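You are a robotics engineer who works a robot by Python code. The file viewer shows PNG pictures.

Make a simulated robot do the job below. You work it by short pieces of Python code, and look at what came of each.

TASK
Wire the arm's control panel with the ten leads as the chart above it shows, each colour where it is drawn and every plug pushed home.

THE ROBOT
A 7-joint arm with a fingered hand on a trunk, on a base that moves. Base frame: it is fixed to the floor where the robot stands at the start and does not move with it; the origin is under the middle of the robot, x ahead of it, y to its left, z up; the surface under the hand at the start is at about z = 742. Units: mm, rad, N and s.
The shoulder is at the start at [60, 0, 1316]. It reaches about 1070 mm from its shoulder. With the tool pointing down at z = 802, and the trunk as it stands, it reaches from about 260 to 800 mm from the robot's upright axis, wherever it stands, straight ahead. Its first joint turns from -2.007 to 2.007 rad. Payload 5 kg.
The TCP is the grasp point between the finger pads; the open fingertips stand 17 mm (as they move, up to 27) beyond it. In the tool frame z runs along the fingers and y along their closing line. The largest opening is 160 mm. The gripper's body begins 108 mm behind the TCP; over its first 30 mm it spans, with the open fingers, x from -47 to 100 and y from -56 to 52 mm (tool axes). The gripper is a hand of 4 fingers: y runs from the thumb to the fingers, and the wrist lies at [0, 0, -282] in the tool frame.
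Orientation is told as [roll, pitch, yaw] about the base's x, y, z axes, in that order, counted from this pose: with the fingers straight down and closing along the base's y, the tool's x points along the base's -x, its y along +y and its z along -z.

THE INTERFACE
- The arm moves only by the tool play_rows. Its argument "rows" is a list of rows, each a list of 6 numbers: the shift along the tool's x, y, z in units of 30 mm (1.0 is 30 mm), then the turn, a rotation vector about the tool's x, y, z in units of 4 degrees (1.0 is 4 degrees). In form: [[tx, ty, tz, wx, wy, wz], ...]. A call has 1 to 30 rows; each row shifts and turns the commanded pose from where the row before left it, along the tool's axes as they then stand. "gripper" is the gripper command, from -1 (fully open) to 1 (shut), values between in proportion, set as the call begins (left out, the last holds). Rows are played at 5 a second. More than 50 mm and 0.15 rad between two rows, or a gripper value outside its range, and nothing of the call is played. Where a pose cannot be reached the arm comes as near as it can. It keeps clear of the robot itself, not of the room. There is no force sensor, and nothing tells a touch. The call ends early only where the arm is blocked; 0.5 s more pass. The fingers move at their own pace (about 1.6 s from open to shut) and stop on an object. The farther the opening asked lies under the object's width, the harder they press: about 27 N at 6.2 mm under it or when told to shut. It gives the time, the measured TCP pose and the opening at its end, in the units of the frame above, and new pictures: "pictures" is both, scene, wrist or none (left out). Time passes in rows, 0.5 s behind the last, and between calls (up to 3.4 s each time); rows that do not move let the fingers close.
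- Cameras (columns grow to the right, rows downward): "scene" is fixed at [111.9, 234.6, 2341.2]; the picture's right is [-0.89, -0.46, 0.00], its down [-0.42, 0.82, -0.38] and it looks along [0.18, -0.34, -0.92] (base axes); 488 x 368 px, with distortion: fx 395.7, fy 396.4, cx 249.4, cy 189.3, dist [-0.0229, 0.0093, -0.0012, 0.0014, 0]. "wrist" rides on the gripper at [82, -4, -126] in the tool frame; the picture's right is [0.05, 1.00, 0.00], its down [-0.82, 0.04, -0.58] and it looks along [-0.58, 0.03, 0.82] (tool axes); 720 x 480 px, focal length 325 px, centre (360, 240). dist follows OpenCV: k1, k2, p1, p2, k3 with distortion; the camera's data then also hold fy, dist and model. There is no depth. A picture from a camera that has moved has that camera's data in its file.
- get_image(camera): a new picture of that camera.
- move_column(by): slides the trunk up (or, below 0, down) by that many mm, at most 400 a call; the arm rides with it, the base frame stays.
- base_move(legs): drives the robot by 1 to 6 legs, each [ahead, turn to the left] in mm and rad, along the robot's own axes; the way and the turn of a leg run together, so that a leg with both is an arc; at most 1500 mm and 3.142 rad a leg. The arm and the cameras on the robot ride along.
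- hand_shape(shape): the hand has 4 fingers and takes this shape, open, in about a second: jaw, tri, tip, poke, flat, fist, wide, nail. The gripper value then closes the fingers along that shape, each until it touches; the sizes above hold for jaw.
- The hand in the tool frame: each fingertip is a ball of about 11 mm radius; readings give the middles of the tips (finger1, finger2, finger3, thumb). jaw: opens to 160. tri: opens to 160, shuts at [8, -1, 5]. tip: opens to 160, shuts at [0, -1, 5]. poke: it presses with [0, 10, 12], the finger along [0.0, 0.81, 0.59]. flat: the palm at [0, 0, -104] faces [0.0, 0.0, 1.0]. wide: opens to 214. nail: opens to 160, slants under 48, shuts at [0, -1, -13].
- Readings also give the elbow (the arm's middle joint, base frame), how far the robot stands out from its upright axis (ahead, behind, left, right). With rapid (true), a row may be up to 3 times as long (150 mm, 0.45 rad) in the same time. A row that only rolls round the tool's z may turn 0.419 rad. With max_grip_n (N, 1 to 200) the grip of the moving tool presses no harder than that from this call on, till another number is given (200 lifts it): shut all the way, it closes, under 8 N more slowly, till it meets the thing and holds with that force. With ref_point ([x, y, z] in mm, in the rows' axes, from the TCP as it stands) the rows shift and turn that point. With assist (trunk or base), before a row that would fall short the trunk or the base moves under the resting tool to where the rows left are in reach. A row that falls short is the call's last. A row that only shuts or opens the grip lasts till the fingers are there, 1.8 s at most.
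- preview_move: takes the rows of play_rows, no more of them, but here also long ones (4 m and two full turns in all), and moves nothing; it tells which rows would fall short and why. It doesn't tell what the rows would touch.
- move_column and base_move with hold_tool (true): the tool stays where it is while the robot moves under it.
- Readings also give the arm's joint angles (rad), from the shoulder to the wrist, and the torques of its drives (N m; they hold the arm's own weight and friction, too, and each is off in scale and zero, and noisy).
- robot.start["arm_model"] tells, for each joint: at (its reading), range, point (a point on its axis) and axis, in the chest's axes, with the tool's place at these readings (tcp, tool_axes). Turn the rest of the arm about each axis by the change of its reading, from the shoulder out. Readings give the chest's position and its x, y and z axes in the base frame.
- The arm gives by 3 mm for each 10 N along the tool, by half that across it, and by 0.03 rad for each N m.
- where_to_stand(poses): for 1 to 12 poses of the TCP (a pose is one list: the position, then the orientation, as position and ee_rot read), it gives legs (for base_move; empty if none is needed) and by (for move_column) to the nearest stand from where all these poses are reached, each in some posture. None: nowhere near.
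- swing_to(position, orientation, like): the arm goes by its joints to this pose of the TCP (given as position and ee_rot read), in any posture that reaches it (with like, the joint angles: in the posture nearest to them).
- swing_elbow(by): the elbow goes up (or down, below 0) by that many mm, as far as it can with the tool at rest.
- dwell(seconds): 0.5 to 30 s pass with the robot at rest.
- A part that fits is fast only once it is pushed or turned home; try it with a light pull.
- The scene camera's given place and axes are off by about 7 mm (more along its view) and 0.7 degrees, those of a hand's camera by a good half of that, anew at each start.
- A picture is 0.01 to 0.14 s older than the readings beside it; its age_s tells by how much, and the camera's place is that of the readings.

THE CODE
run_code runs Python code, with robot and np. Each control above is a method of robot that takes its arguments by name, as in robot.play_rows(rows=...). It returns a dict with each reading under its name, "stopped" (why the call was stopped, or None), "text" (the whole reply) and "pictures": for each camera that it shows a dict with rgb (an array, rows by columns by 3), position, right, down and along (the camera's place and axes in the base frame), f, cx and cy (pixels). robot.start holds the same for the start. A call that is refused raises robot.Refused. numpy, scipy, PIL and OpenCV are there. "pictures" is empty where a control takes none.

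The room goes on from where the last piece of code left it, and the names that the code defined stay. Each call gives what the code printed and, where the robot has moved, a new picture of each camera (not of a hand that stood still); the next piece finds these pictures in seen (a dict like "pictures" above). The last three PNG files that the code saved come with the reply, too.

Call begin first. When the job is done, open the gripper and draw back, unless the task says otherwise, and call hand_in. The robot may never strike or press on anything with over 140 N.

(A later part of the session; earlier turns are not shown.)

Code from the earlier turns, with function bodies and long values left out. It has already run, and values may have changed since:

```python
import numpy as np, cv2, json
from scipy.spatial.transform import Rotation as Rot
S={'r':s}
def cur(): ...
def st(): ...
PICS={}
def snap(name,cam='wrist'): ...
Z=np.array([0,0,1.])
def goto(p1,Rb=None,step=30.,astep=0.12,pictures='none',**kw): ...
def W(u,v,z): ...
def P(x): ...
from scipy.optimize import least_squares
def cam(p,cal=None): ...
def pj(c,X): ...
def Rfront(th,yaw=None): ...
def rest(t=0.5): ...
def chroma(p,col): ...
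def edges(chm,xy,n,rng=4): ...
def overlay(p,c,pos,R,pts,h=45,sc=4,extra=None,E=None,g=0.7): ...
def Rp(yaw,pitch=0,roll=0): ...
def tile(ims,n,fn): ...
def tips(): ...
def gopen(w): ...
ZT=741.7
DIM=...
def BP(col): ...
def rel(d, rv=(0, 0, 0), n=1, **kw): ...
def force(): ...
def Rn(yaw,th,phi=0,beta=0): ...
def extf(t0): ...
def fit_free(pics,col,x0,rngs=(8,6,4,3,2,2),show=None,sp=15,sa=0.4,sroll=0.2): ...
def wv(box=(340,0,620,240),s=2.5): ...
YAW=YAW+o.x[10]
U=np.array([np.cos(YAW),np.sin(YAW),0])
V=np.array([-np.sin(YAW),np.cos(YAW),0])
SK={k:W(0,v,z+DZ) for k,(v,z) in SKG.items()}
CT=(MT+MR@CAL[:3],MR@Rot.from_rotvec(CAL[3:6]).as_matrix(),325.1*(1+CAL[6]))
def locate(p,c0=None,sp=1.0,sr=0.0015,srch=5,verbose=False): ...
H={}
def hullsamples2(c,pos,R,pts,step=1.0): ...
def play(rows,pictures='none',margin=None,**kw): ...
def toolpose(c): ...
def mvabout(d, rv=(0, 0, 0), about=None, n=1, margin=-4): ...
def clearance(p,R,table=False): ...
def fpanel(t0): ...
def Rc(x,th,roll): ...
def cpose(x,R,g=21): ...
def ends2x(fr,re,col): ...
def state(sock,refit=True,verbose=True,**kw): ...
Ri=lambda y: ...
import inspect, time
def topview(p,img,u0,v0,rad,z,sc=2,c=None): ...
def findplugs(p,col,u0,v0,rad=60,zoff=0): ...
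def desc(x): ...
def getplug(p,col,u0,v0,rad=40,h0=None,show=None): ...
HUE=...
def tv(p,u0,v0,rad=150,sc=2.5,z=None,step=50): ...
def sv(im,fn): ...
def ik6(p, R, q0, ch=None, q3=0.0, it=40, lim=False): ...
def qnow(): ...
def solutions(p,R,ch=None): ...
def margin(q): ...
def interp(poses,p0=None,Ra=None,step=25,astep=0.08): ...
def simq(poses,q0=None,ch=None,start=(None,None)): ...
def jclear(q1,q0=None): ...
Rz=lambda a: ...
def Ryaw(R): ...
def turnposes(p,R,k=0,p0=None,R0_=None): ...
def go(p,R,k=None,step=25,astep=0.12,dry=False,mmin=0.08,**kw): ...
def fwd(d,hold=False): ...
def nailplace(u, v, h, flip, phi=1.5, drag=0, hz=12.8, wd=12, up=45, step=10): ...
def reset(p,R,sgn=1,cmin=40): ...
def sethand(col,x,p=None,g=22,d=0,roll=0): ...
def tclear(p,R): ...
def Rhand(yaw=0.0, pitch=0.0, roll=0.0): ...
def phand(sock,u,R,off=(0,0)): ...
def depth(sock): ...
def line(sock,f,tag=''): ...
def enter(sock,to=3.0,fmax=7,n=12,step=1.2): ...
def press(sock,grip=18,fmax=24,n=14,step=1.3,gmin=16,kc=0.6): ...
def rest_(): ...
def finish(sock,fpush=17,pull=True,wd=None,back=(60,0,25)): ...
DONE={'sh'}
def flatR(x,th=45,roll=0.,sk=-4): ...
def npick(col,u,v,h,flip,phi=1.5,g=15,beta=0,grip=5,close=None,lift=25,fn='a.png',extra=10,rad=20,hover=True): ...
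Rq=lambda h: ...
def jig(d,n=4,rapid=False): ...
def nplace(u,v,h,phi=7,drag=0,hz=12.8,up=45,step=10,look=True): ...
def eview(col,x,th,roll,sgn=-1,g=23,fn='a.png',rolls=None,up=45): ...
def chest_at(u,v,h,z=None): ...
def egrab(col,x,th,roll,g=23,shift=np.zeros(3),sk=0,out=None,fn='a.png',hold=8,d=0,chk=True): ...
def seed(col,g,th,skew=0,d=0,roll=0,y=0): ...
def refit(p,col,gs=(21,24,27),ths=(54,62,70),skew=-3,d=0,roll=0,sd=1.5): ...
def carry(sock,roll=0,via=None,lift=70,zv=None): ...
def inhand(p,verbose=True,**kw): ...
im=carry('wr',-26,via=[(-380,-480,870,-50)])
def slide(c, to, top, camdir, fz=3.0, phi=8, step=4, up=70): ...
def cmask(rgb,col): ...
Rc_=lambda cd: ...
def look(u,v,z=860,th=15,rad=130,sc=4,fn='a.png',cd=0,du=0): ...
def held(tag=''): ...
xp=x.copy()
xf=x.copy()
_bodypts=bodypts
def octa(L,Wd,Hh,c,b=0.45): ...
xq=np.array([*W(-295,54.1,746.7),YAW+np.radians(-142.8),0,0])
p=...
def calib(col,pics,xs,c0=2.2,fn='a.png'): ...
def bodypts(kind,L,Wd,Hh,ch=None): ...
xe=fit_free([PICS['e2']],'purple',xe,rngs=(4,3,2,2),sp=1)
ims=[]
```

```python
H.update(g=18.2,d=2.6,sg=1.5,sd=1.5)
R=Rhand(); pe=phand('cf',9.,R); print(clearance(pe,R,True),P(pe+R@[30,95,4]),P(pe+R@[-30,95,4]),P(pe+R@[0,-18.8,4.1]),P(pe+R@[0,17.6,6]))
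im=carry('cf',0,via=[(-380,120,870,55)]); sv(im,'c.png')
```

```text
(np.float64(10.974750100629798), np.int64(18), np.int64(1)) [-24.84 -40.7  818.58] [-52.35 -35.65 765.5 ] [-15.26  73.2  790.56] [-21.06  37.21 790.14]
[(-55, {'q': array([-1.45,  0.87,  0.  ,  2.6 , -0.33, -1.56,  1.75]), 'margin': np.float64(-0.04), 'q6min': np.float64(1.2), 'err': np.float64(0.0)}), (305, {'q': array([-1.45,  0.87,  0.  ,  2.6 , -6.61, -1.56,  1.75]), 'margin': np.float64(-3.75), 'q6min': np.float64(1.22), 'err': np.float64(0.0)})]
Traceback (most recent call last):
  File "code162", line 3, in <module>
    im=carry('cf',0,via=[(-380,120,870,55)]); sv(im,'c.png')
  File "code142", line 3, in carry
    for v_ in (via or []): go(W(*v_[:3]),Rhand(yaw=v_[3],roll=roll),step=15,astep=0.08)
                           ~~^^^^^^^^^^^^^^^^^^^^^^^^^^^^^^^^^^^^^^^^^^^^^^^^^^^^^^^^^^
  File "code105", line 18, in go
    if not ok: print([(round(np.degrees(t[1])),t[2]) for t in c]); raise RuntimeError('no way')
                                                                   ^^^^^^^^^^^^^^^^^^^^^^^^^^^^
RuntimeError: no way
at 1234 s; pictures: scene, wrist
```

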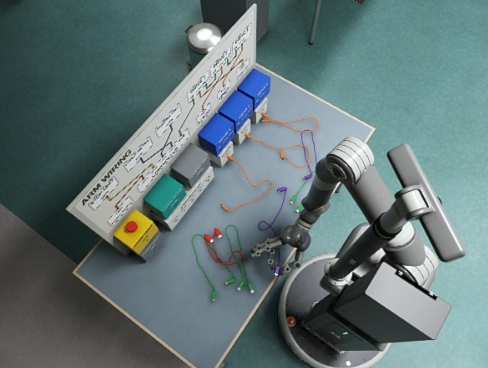

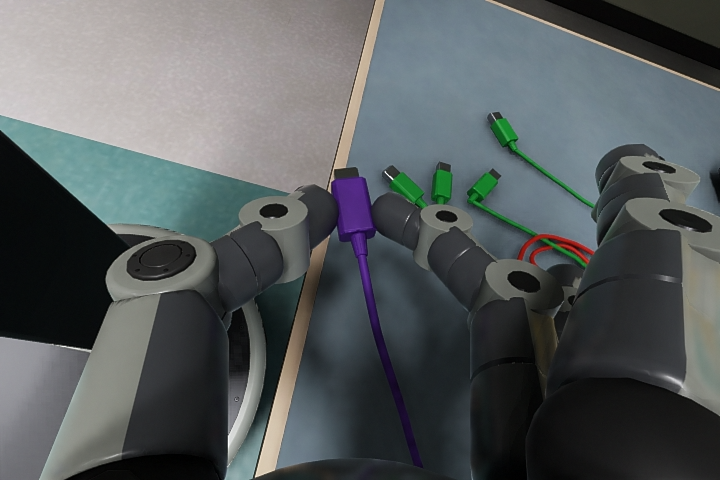

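```python
im=carry('cf',0,via=[(-270,90,870,70)],lift=0); sv(im,'c.png')
```

```text
[(-70, {'q': array([-1.91,  0.91,  0.02,  2.23,  0.92, -1.29,  1.9 ]), 'margin': np.float64(0.05), 'q6min': np.float64(1.15), 'err': np.float64(0.0)}), (290, {'q': array([-1.93,  0.91,  0.  ,  2.23, -2.94, -5.  ,  4.34]), 'margin': np.float64(-2.22), 'q6min': np.float64(1.15), 'err': np.float64(0.263)})]
Traceback (most recent call last):
  File "code163", line 1, in <module>
    im=carry('cf',0,via=[(-270,90,870,70)],lift=0); sv(im,'c.png')
  File "code142", line 4, in carry
    go(W(-200,s[1],s[2]+60 if zv is None else zv),R,step=15,astep=0.08); rest(); p=snap('h1'); inhand(p,rngs=(4,3,2,2))
    ~~^^^^^^^^^^^^^^^^^^^^^^^^^^^^^^^^^^^^^^^^^^^^^^^^^^^^^^^^^^^^^^^^^
  File "code105", line 18, in go
    if not ok: print([(round(np.degrees(t[1])),t[2]) for t in c]); raise RuntimeError('no way')
                                                                   ^^^^^^^^^^^^^^^^^^^^^^^^^^^^
RuntimeError: no way
at 1238 s; pictures: scene, wrist
```

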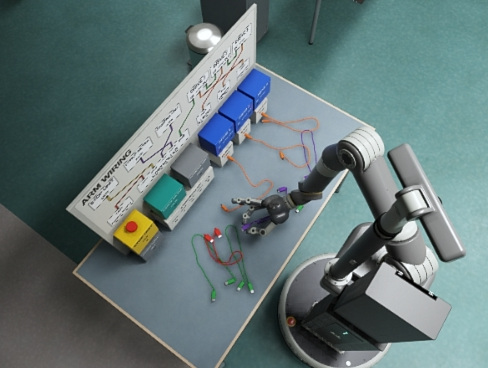

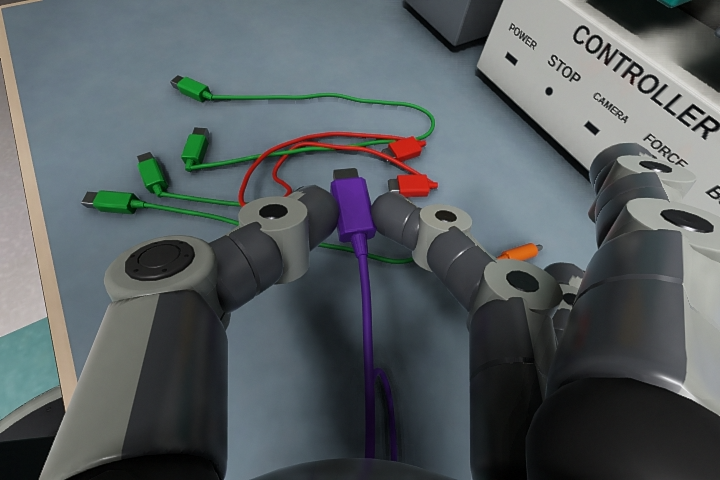

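```python
fwd(-150,hold=True)
im=carry('cf',0,lift=0); sv(im,'c.png')
```

```text
base [-790.63  194.36] -90.9 None []
   in hand: g 18.0 d 2.7 th 61.4 skew -10.0 y 0.0 [134, 63, -0.26, 0.1]
pos [544.2, -218.4, 794.4] rot [0.095, 1.077, 2.921] open 13.4 q [-1.293, 1.145, 0.274, 1.792, 0.45, -1.037, 1.477] t 1251.3
tip [-21.35   0.49   0.85] roll,up,left [0.  0.5 0.1] idle -46.3 k 44 | g 18.0 d 2.8 th 61.1 skew -10.0 y 0.1 [152, 69, -0.23, 0.2]
tip [-5.03  0.38 -0.79] roll,up,left [ 0.5 -0.2  0.3] idle -29.9 k 41 | g 17.7 d 2.6 th 61.7 skew -10.2 y 0.1 [146, 69, -0.19, 0.19]
tip [-5.14 -0.06 -0.11] roll,up,left [ 0.5 -0.5  0.3] idle -30.0 k 41 | g 17.7 d 2.5 th 62.0 skew -10.2 y 0.1 [145, 69, -0.17, 0.19]
at 1253 s; pictures: scene, wrist, c.png
```

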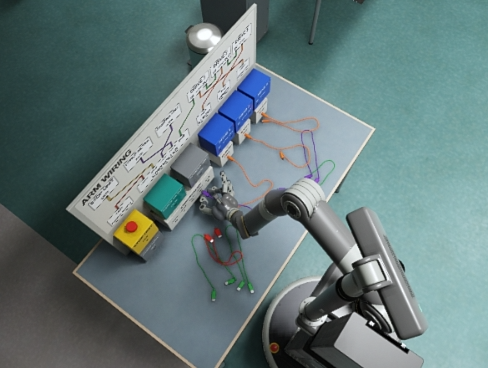

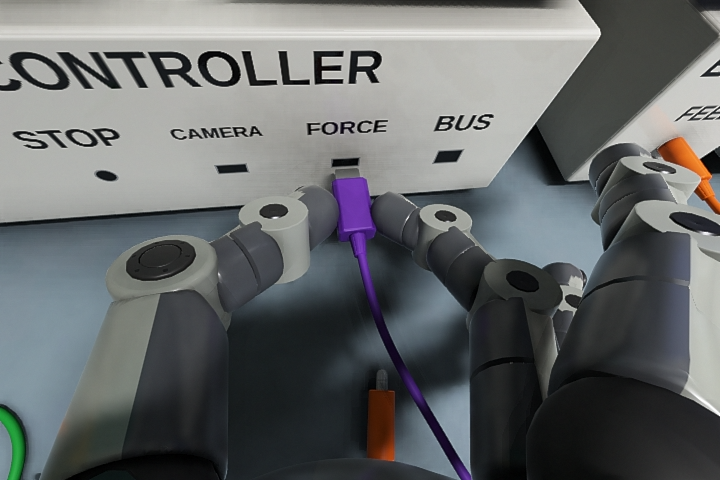

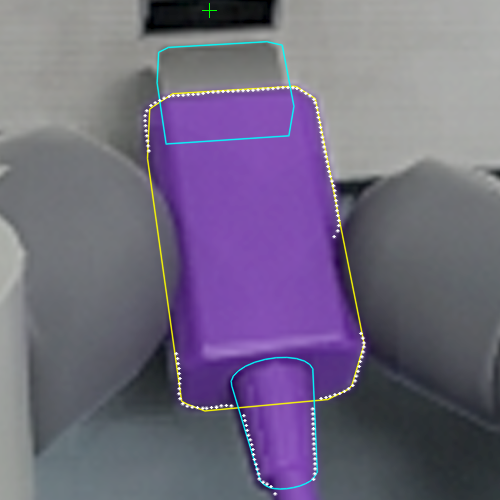

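```python
d=enter('cf',fmax=6)
```

```text
dep -3.3 e [-3.4 -0.8  0.3] ang [0.7 0.1 0.3] idle -28 F [ 0.7 -0.1 -0.7] | g 17.7 d 2.6 th 61.5 skew -10.3 y 0.1 [145,  0.15
 dep -2.3 e [-2.1 -0.1 -0.3] ang [0.9 0.5 0.5] idle -27 F [-2.3 -0.1  1.8] | g 17.7 d 2.6 th 61.0 skew -10.3 y 0.1 [145,  0.18
 dep -1.1 e [-1.2  0.1  0.1] ang [1.  0.2 0.4] idle -26 F [-1.9  0.   1.2] | g 17.7 d 2.6 th 61.3 skew -10.3 y 0.1 [145,  0.17
 dep 0.3 e [-0.1 -0.1  1. ] ang [0.6 3.  0.6] idle -25 F [-0.5 -0.1 -0.6] | g 17.9 d 2.9 th 58.4 skew -10.3 y 0.2 [144,  0.13
 dep 0.9 e [0.4 0.  1.1] ang [1.2 1.9 0.1] idle -24 F [-3.6 -0.1  0.9] | g 17.8 d 3.0 th 59.6 skew -9.9 y 0.3 [146, 7 0.17
 dep 1.2 e [0.8 0.  0.7] ang [ 1.1  0.5 -0.8] idle -21 F [-4.8 -0.1  1.7] | g 17.5 d 2.6 th 61.1 skew -9.1 y -0.1 [145,  0.18
 dep 2.0 e [ 1.3 -0.   1. ] ang [ 1.1  0.3 -0.4] idle -19 F [-4.3 -0.4  0.5] | g 17.5 d 2.8 th 61.2 skew -9.5 y -0.0 [138,  0.16
 dep 2.2 e [ 1.6 -0.1  0.9] ang [ 1.   0.5 -0.3] idle -17 F [-3.5 -0.3 -0.8] | g 17.4 d 2.9 th 61.0 skew -9.6 y 0.1 [137, 6 0.13
 dep 3.1 e [ 2.7 -0.2  1. ] ang [1.  2.2 0.1] idle -16 F [-5.2 -0.3 -1. ] | g 17.1 d 3.0 th 59.2 skew -10.0 y 0.2 [138,  0.14
at 1258 s; pictures: scene, wrist, a.png
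```

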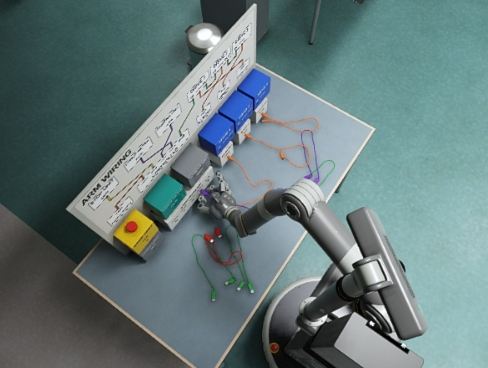

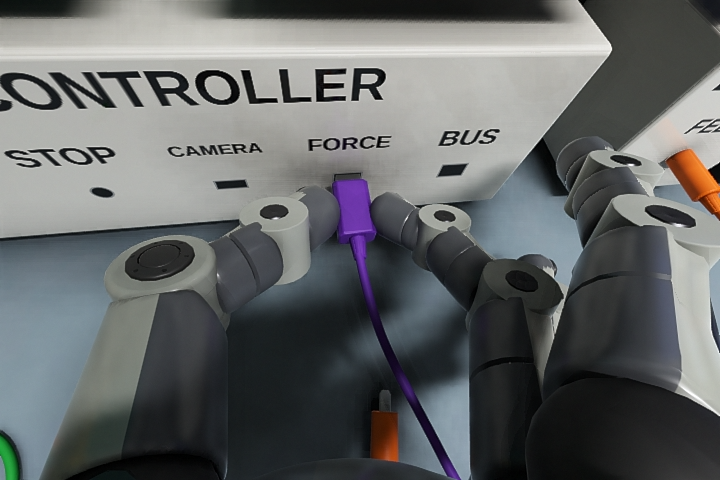

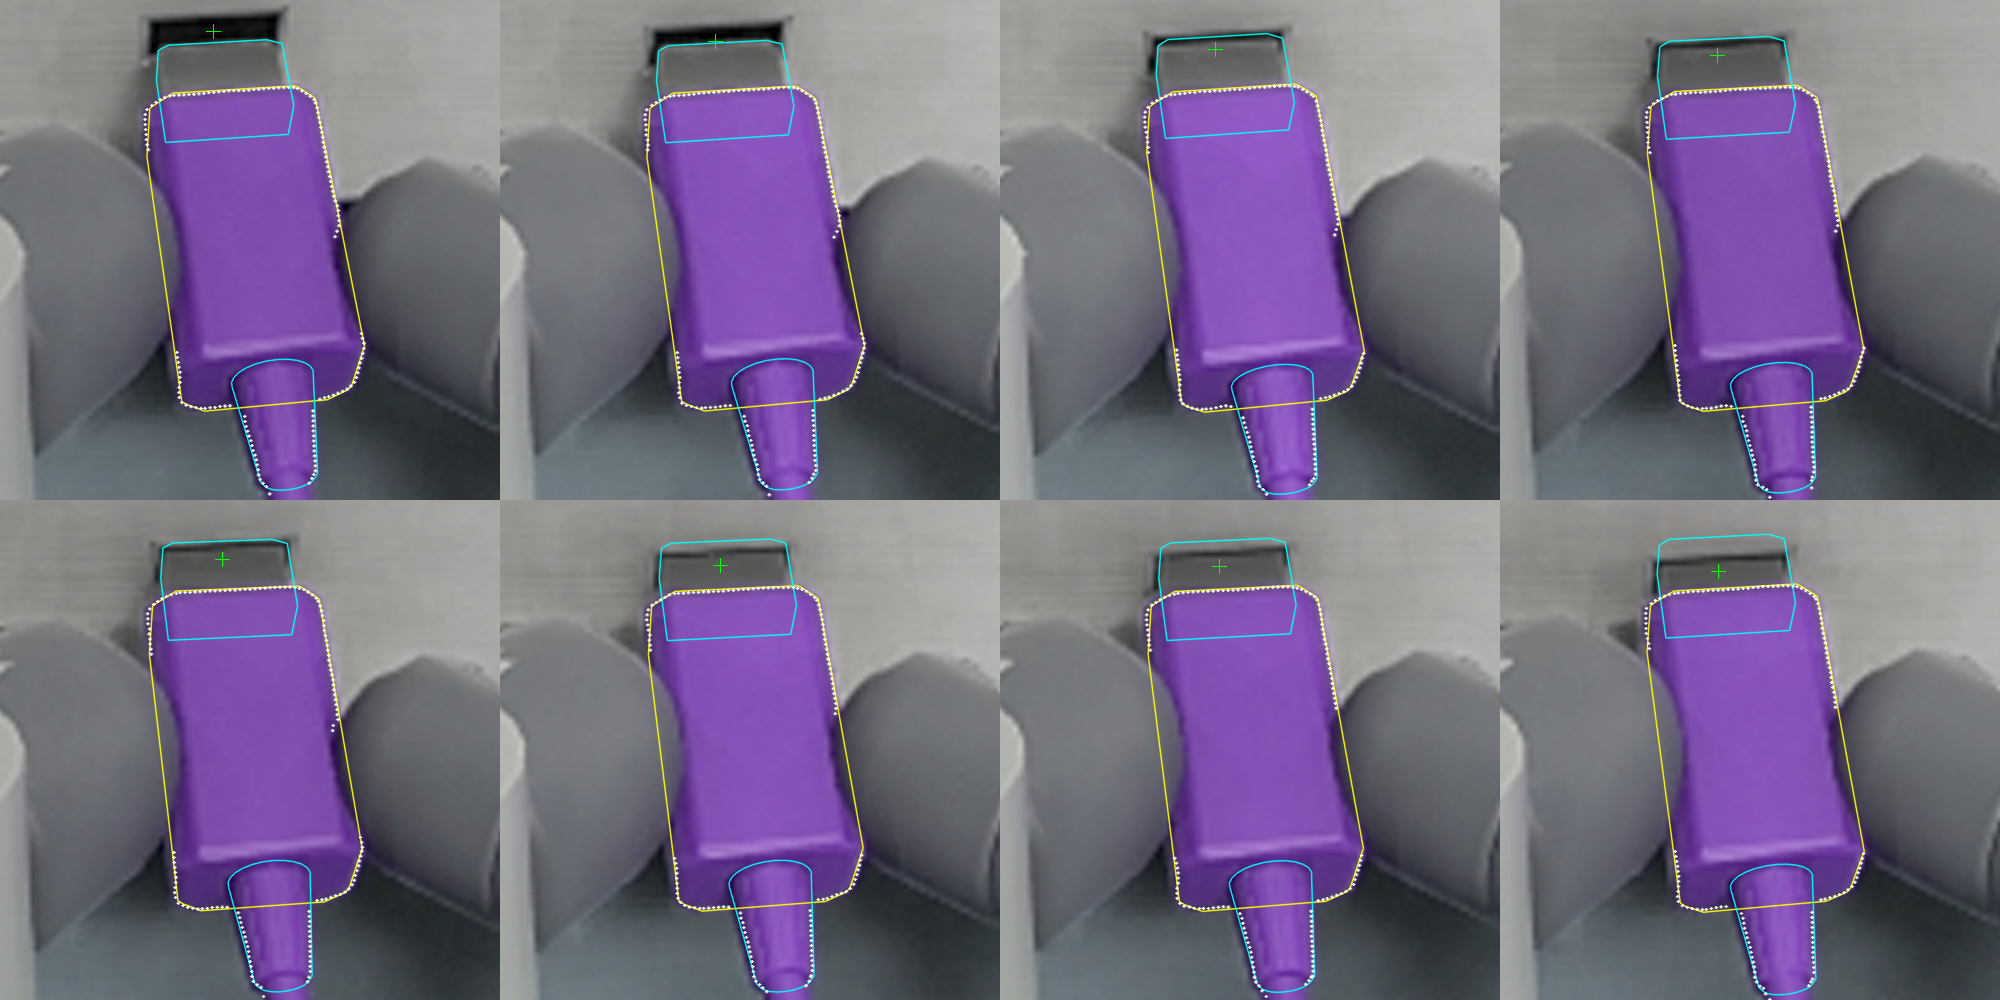

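```python
d=press('cf',gmin=14)
```

```text
grip dep 3.3 e [ 2.8 -0.1  0.7] ang [ 1.3 -0.5 -1.4] idle -15 F [-4.5  0.5 -0.4] | g 16.9 d 2.8 th 62.0 skew -8.6 y -0.1 [138,  0.18
 dep 3.4 e [ 2.8 -0.1  0.9] ang [ 1.3 -0.3 -1.3] idle -14 F [-6.7  1.1 -0.6] | g 17.1 d 2.8 th 61.8 skew -8.7 y 0.1 [136, 6 0.19
 dep 3.9 e [ 3.3 -0.2  0.9] ang [ 1.3  0.5 -1. ] idle -14 F [-8.1  2.   0.3] | g 17.0 d 2.9 th 61.1 skew -8.8 y 0.1 [136, 6 0.18
 dep 4.3 e [ 3.9 -0.3  0.7] ang [ 1.2  0.2 -1. ] idle -13 F [-9.9  2.   0.4] | g 16.9 d 2.9 th 61.4 skew -8.9 y 0.2 [136, 6 0.18
 dep 4.8 e [ 4.3 -0.3  0.8] ang [ 1.1 -0.3 -0.7] idle -12 F [-12.8   2.8   1.5] | g 16.8 d 2.9 th 61.9 skew -9.2 y 0.2 [134, 6 0.17
 dep 7.1 e [ 6.7 -0.4  0.6] ang [ 1.1  0.  -0.9] idle -10 F [-8.8  2.9 -0.2] | g 17.0 d 3.0 th 61.6 skew -8.9 y 0.2 [133, 6 0.18
 dep 7.2 e [ 6.8 -0.4  0.6] ang [ 1.   0.  -0.7] idle -10 F [-13.1   3.    1.6] | g 17.0 d 3.0 th 61.6 skew -9.1 y 0.2 [133, 6 0.19
 dep 7.3 e [ 6.9 -0.4  0.6] ang [ 0.9  0.2 -0.6] idle -10 F [-15.4   3.2   1.8] | g 17.0 d 3.0 th 61.4 skew -9.1 y 0.2 [135, 6 0.17
 dep 7.4 e [ 7.1 -0.4  0.5] ang [ 0.7  0.  -0.6] idle -9 F [-19.2   3.5   3. ] | g 16.9 d 3.0 th 61.5 skew -8.9 y 0.3 [135, 6 0.17
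 dep 7.5 e [ 7.2 -0.4  0.6] ang [ 1.1  0.5 -0.6] idle -9 F [-17.9   4.3  -0.4] | g 16.8 d 3.0 th 61.0 skew -8.9 y 0.5 [136, 6 0.2
 dep 7.6 e [ 7.2 -0.4  0.6] ang [ 1.2  0.5 -0.5] idle -9 F [-22.2   3.6   3.7] | g 16.8 d 3.1 th 60.9 skew -8.9 y 0.5 [136, 6 0.15
 dep 7.6 e [ 7.3 -0.4  0.6] ang [ 1.5  0.7 -0.5] idle -8 F [-20.5   3.8   2.7] | g 16.7 d 3.0 th 60.8 skew -8.8 y 0.7 [135, 6 0.17
 dep 7.8 e [ 7.5 -0.4  0.6] ang [ 2.   1.5 -0.5] idle -8 F [-25.8   3.4   3.6] | g 16.6 d 3.2 th 59.9 skew -8.9 y 0.8 [127, 6 0.16
at 1264 s; pictures: scene, wrist, b.png
```

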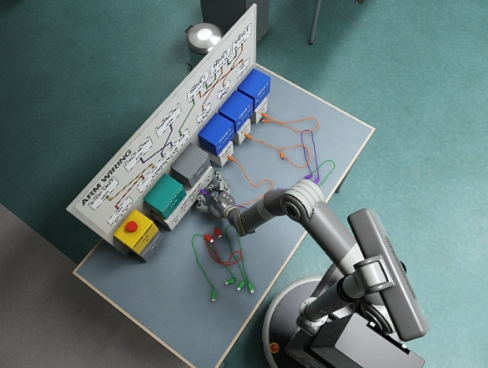

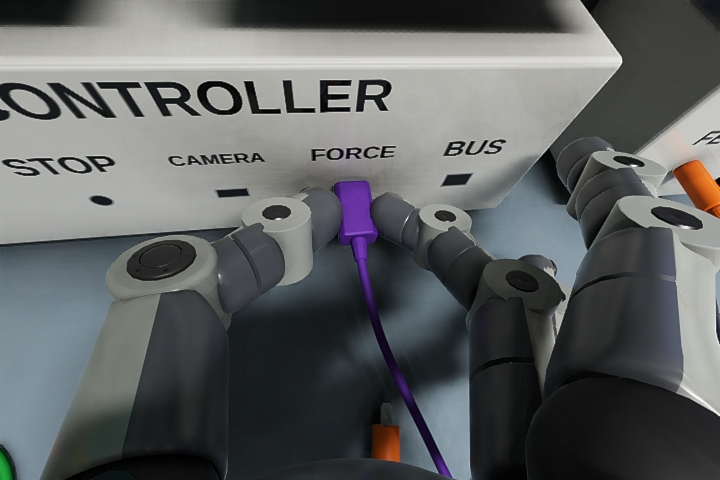

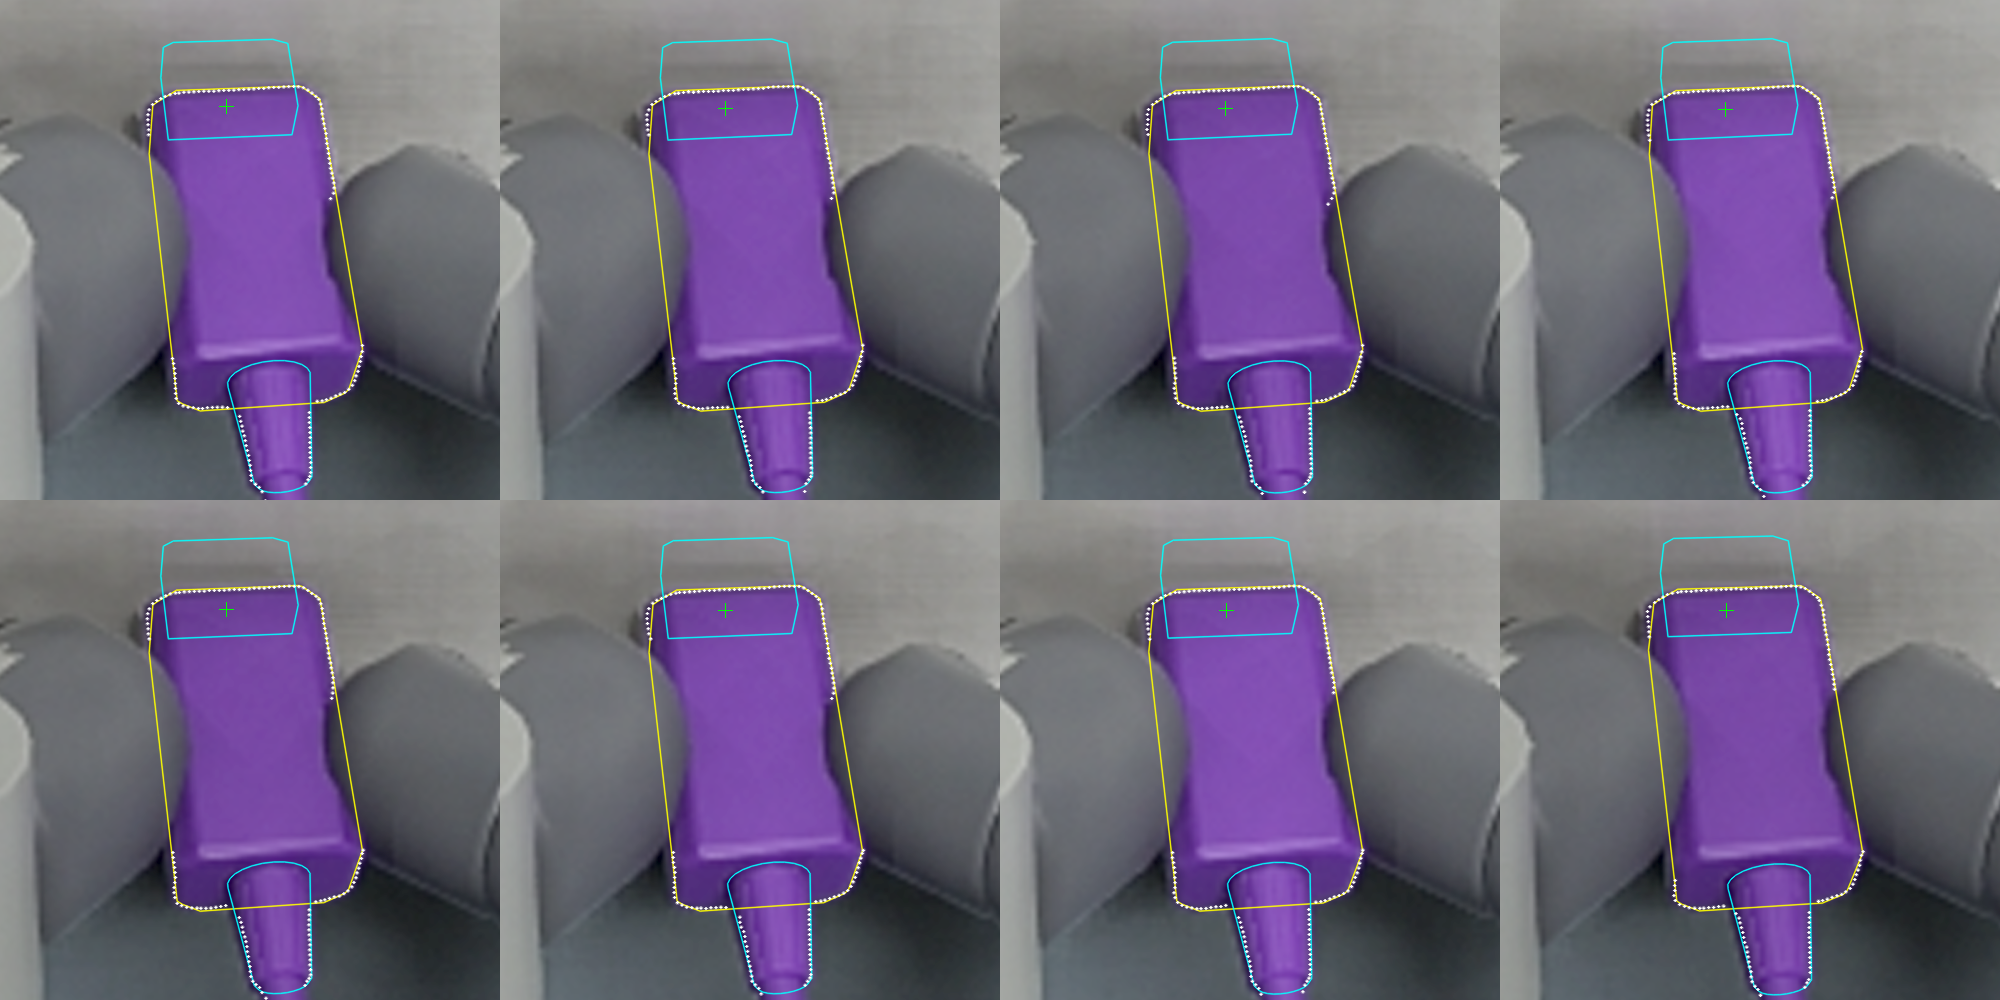

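```python
def regrip(sock,g=24,th=60,roll=-8,sk=-3,dep=None,grip=18,d=0):
    col=H['col']; L=DIM[col][4]; dep=depth(sock) if dep is None else dep
    for i in range(5):
        f=fpanel(H['t0'])
        if f[0]>-3: break
        mvabout([0.4*f[0],0,0],margin=-9)
    play([[0]*6],gripper=gopen(DIM[col][2]+7),margin=-9)
    xs=np.array([*(SK[sock]+U*(dep-L)),YAW,0,0]); y=xs.copy(); y[3]+=np.radians(sk); R=Rc(y,th,roll)
    state(sock,refit=False,verbose=False); off=cur()[0]-H['tp']
    pg=cpose(xs,R,g)+Z*d; goto(pg+off,R,3,0.03,margin=-9); rest()
    p=snap('rg'); c,k=locate(p); tp,tR=toolpose(c); rel(pg-tp,margin=-9); rest(); H['t0']=force()[1]
    p=snap('rg'); c,k=locate(p)
    H.update(hp=CT[0]+CT[1]@c[1].T@(xs[:3]-c[0]),hR=CT[1]@c[1].T@Rp(YAW),g=g,d=d)
    im=overlay(p,CT,H['hp'],H['hR'],BP(col),h=50,sc=5)
    play([[0]*6]*2,gripper=1,max_grip_n=5,margin=-9); play([[0]*6]*2,gripper=1,max_grip_n=grip,margin=-9)
    tile([im,state(sock,verbose=False)],2,'a.png'); line(sock,fpanel(H['t0']),'regrip')
regrip('cf',dep=7.5)
for i in range(8):
    mvabout([1.3,0,0],margin=-6); im=state('cf',verbose=False); f=fpanel(H['t0']); line('cf',f)
    if f[0]<-17: break
sv(im,'b.png')
```

```text
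regrip dep 8.0 e [ 7.6 -0.7  0.8] ang [-0.4  1.9 -4.4] idle -10 F [ 1.4 -1.6 -0.8] | g 23.9 d 0.2 th 58.5 skew -1.3 y -0.8 [138,  0.11
 dep 8.0 e [ 7.7 -0.6  0.7] ang [-0.4  2.2 -4.2] idle -10 F [-1.3 -1.  -1.5] | g 23.8 d 0.2 th 58.2 skew -1.4 y -0.9 [139,  0.14
 dep 7.9 e [ 7.7 -0.7  0.7] ang [-0.4  2.6 -4.1] idle -10 F [-6.9 -1.4  1. ] | g 23.6 d 0.1 th 57.7 skew -1.4 y -0.9 [140,  0.12
 dep 8.0 e [ 7.7 -0.7  0.8] ang [-0.3  3.1 -4.2] idle -10 F [-7.7  0.   1.2] | g 23.6 d 0.3 th 57.1 skew -1.3 y -0.8 [138,  0.12
 dep 7.9 e [ 7.8 -0.7  0.6] ang [-0.5  2.8 -4.1] idle -9 F [-8.1 -1.   0.4] | g 23.5 d 0.2 th 57.4 skew -1.4 y -0.8 [139,  0.14
 dep 8.2 e [ 8.  -0.7  1. ] ang [-0.1  4.6 -3.8] idle -9 F [-8.2 -1.  -1.1] | g 23.3 d 0.6 th 55.5 skew -1.4 y -0.7 [139,  0.11
 dep 8.3 e [ 8.3 -0.7  0.6] ang [-0.4  3.9 -3.6] idle -9 F [-11.7  -1.7  -0.6] | g 23.2 d 0.4 th 56.2 skew -1.7 y -0.6 [140,  0.09
 dep 8.5 e [ 8.3 -0.6  1. ] ang [-1.   4.  -3.1] idle -8 F [-16.7  -1.3   2.2] | g 23.4 d 0.6 th 55.9 skew -2.3 y -0.4 [143,  0.08
 dep 8.5 e [ 8.4 -0.7  0.7] ang [-1.1  3.9 -2.7] idle -8 F [-15.2  -1.1   0.1] | g 23.3 d 0.5 th 55.9 skew -2.6 y -0.3 [144,  0.09
at 1274 s; pictures: scene, wrist, a.png, b.png
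```

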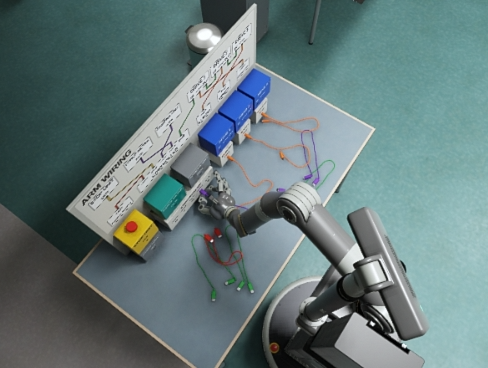

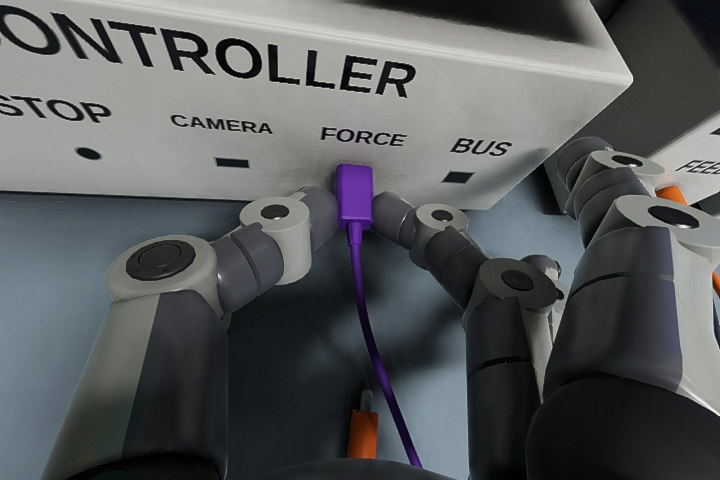

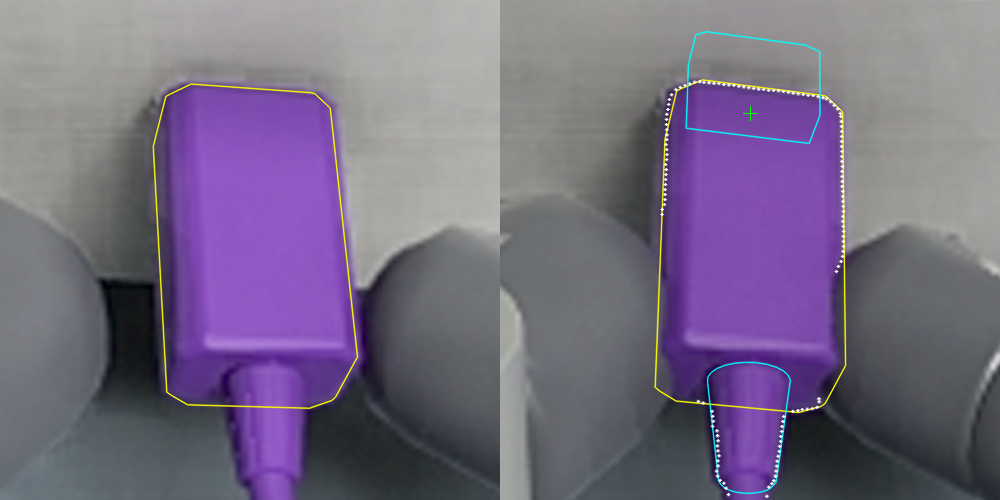

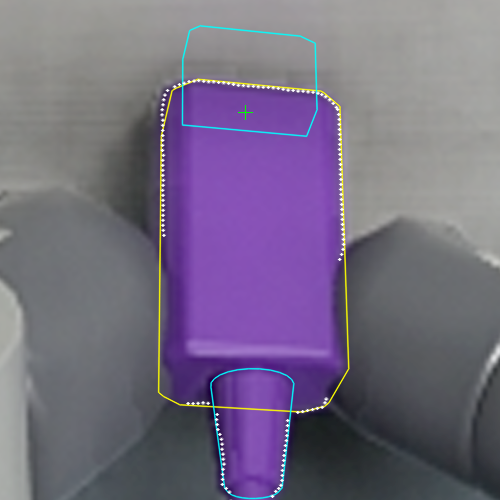

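```python
def straighten(sock,n=4,kc=0.7):
    for i in range(n):
        a=np.radians(H['ang']); lat=np.clip(kc*27*np.array([a[2],a[1]]),-1,1)*(np.abs(H['ang'][[2,1]])>[0.7,1.3])
        if not lat.any(): break
        mvabout([0,*lat],margin=-8); state(sock,verbose=False); line(sock,fpanel(H['t0']),'str')
straighten('cf')
finish('cf',wd=13); DONE.add('cf')
```

```text
str dep 8.5 e [ 8.5 -0.7  0.5] ang [-2.1  3.  -2.6] idle -8 F [-15.4  -0.9  -0.3] | g 23.2 d 0.4 th 56.7 skew -2.9 y -0.3 [144,  0.08
str dep 8.9 e [ 8.9 -0.5  0.2] ang [-2.5  1.1 -1.2] idle -7 F [-14.3  -0.6  -2.2] | g 23.2 d 0.4 th 58.3 skew -4.5 y -0.3 [142,  0.09
str dep 9.0 e [ 8.9 -0.3  0.2] ang [-0.8  0.4 -0.7] idle -7 F [-15.   -0.5  -1.5] | g 23.1 d 0.3 th 58.9 skew -5.0 y -0.4 [139,  0.14
str dep 9.1 e [ 9.  -0.3  0.3] ang [-0.   0.9 -0.6] idle -7 F [-14.9  -0.7  -1.3] | g 23.2 d 0.5 th 58.4 skew -5.1 y -0.4 [139,  0.17
push dep 9.2 e [ 9.  -0.4  0.6] ang [-1.7  2.  -0.4] idle -7 F [-15.9   0.5  -0.8] | g 23.1 d 0.8 th 57.3 skew -5.0 y -0.3 [141,  0.13
push dep 9.1 e [ 9.  -0.2  0.3] ang [0.2 1.2 0.1] idle -7 F [-18.8  -0.   -1.3] | g 23.0 d 0.4 th 58.0 skew -5.6 y -0.4 [141,  0.16
ease dep 9.2 e [ 9.1 -0.2  0.4] ang [-0.3  0.9  0.1] idle -8 F [-4.7 -0.3 -1.6] | g 23.2 d 0.5 th 58.5 skew -5.7 y -0.5 [140,  0.11
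pull dep 9.0 e [ 8.9 -0.  -0.1] ang [ 1.  -1.4 -0.1] idle -8 F [-2.3  0.6 -1.1] | g 23.3 d -0.0 th 60.9 skew -5.9 y -0.8 [137, 0.19
pull dep 9.1 e [ 9.  -0.1  0.1] ang [ 1.1 -0.2  0.1] idle -8 F [ 2.   0.4 -3.6] | g 23.1 d 0.2 th 59.8 skew -5.9 y -0.8 [134,  0.16
pull dep 9.1 e [ 9.  -0.2  0.2] ang [-0.3 -0.6  0. ] idle -9 F [ 4.3  0.8 -3.1] | g 23.4 d 0.2 th 60.2 skew -5.9 y -1.0 [132,  0.12
re dep 9.1 e [ 8.9 -0.2  0.2] ang [-0.9 -0.8 -0. ] idle -8 F [-3.7  1.1 -2. ] | g 23.2 d 0.3 th 60.4 skew -5.9 y -1.0 [131,  0.13
re dep 9.2 e [ 9.2 -0.4  0.3] ang [-1.6  1.  -0. ] idle -8 F [-10.8   1.5  -0.2] | g 22.9 d 0.7 th 58.4 skew -5.6 y -0.9 [135,  0.09
ease dep 9.1 e [ 9.1 -0.3  0.1] ang [-1.1  0.1 -0. ] idle -8 F [-3.3  1.6 -4.4] | g 22.9 d 0.5 th 59.3 skew -5.7 y -0.9 [135,  0.12
home depth 9.1 under pull 9.143181994134741
at 1284 s; pictures: scene, wrist
```

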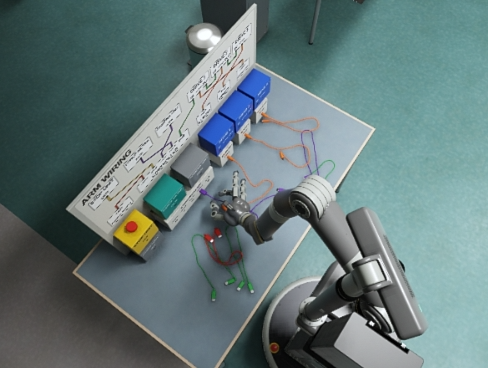

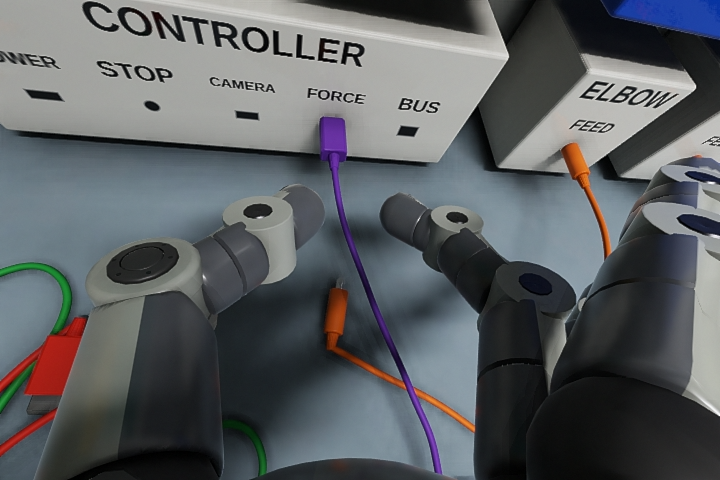

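```python
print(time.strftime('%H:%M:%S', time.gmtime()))
goto(W(-200,60,900),cur()[1]); fwd(-280)
goto(W(-280,300,980),cur()[1]); reset(W(-280,300,980),Rfront(np.radians(15)),1)
p=look(-240,230,880,20,170,3.5); st()
for col in ('red','green'): print([(desc(x),round(s,2)) for x,s in findplugs(p,col,-260,230,170)])
```

```text
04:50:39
base [-785.9   472.38] -91.0 None []
!! short 32.6 0.001 None ['out of reach, approached as far as the arm can: row 4 (row 4: joint 4 at its end (1 is at the shoulder); short by 8.0 mm and 0.0 rad)']
pos [374.1, 59.9, 958.7] rot [0.328, 1.031, -3.094] open 25.7 q [-1.138, 0.52, 0.272, 2.56, 0.38, -1.162, 1.539] t 1288.8
Traceback (most recent call last):
  File "code169", line 3, in <module>
    goto(W(-280,300,980),cur()[1]); reset(W(-280,300,980),Rfront(np.radians(15)),1)
    ~~~~^^^^^^^^^^^^^^^^^^^^^^^^^^
  File "code15", line 8, in goto
    print('!! short',round(e,1),round(a,3),r['stopped'], [l for l in r['text'].split('\n') if 'short' in l or 'block' in l]); st(); raise RuntimeError('short')
                                                                                                                                    ^^^^^^^^^^^^^^^^^^^^^^^^^^^
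RuntimeError: short
at 1289 s; pictures: scene, wrist
```

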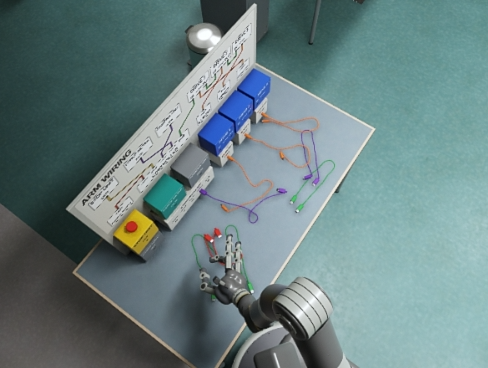

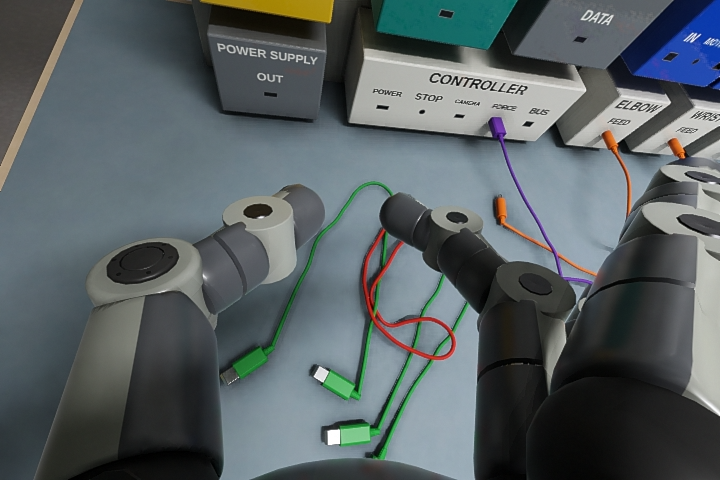

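```python
reset(W(-280,300,980),Rfront(np.radians(15)),1)
p=look(-240,230,880,20,170,3.5); st()
for col in ('red','green'): print([(desc(x),round(s,2)) for x,s in findplugs(p,col,-260,230,170)])
```

```text
to [-1.34  0.31  0.    2.11  0.    0.55  1.06] clear (np.float64(179.0), array([-280.,  291.,  933.]), array([-244.,  310.,  980.]))
pos [350.4, 53.6, 979.6] rot [0.003, 0.267, 3.009] open 25.7 q [-1.314, 0.311, 0.024, 2.11, -0.01, 0.539, 1.077] t 1292.3
pos [392.8, -16.3, 880.3] rot [-0.005, 0.341, 3.013] open 159.6 q [-1.103, 0.618, 0.14, 1.976, 0.133, 0.281, 0.927] t 1294.4
[('(-173.9,162.2) h155.0', 1.12), ('(-156.5,199.2) h170.0', 1.04)]
[('(-306.2,383.4) h120.0', 1.19), ('(-412.9,270.2) h150.0', 1.14), ('(-315.8,300.4) h60.0', 1.06), ('(-368.2,289.5) h100.0', 0.99), ('(-274.3,339.5) h-50.0', 0.76)]
at 1294 s; pictures: scene, wrist, a.png
```

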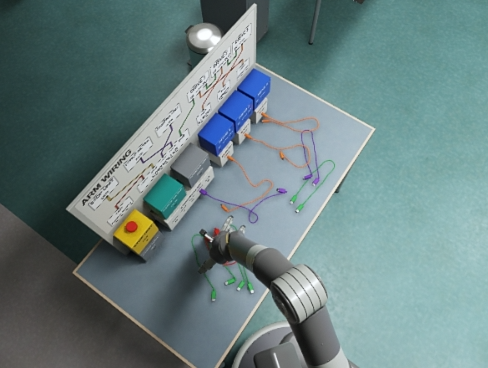

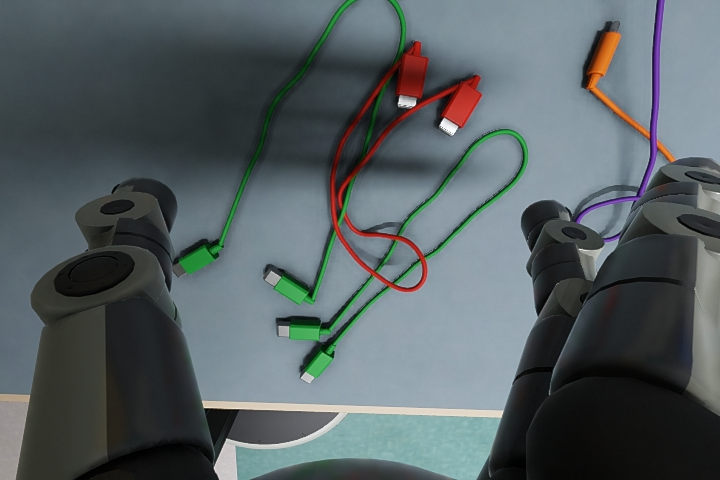

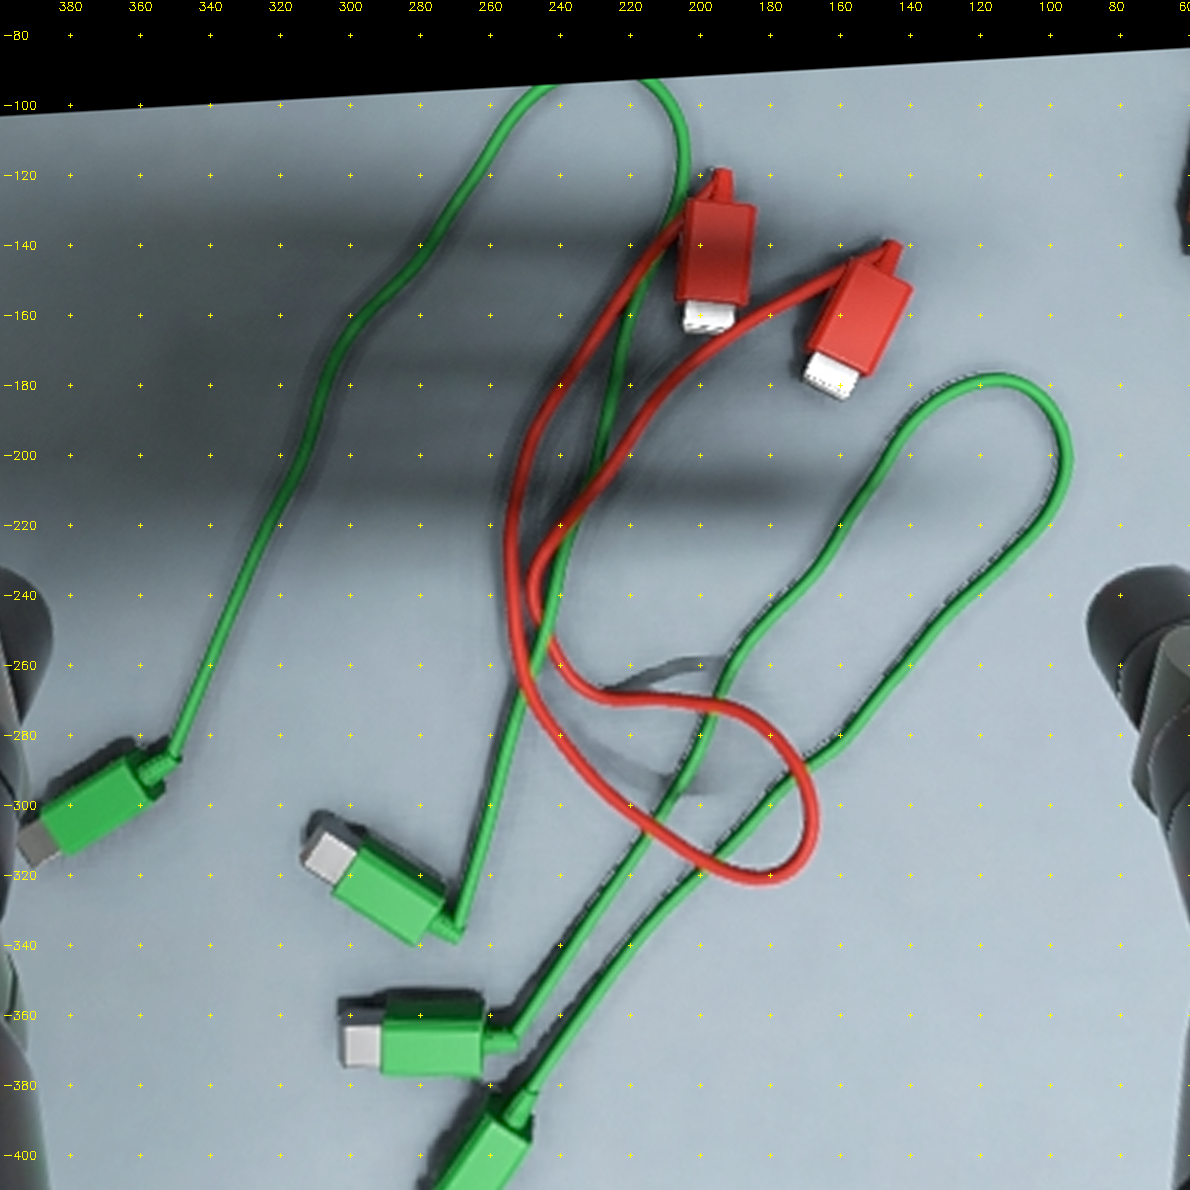

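```python
def sweep(pts,camdir,phi=8,h=16,step=4,up=60,opening=12,fn='a.png'):
    R=Rn(YAW+np.radians(camdir)+np.pi,0,np.radians(phi)); play([[0]*6]*2,gripper=gopen(opening)); play([[0]*6])
    th=np.array(S['r']['fingertips'][3]); pp=lambda q,dz:W(q[0],q[1],ZT+h+dz)-R@th
    go(pp(pts[0],60),R); goto(pp(pts[0],14),R,12); rest(); t0=force()[1]; goto(pp(pts[0],4),R,3); f=extf(t0)
    if f[2]<3: goto(pp(pts[0],0),R,2)
    print((tips()[:,2]-ZT).round(1),extf(t0).round(1)); ims=[wv((200,100,520,320),2)]
    for a,b in zip(pts[:-1],pts[1:]):
        d=np.array(b,float)-a; rel(d[0]*U+d[1]*V,n=int(np.linalg.norm(d)/step)+1); ims.append(wv((200,100,520,320),2))
    print(extf(t0).round(1)); rel(Z*up,n=5); tile(ims,len(ims),fn)
sweep([(-181,186),(-176,155),(-166,128)],-70)
p=look(-170,150,850,10,90,5,fn='b.png',cd=-40); print([(desc(x),round(s,2)) for x,s in findplugs(p,'red',-160,160,70)])
```

```text
[48.3 18.5 54.1 15.2] [ 0.1 -0.   0.3]
[ 0.5  0.3 -1.6]
[('(-146.8,119.8) h-125.0', 1.21), ('(-157.7,197.0) h175.0', 1.15)]
at 1312 s; pictures: scene, wrist, a.png, b.png
```

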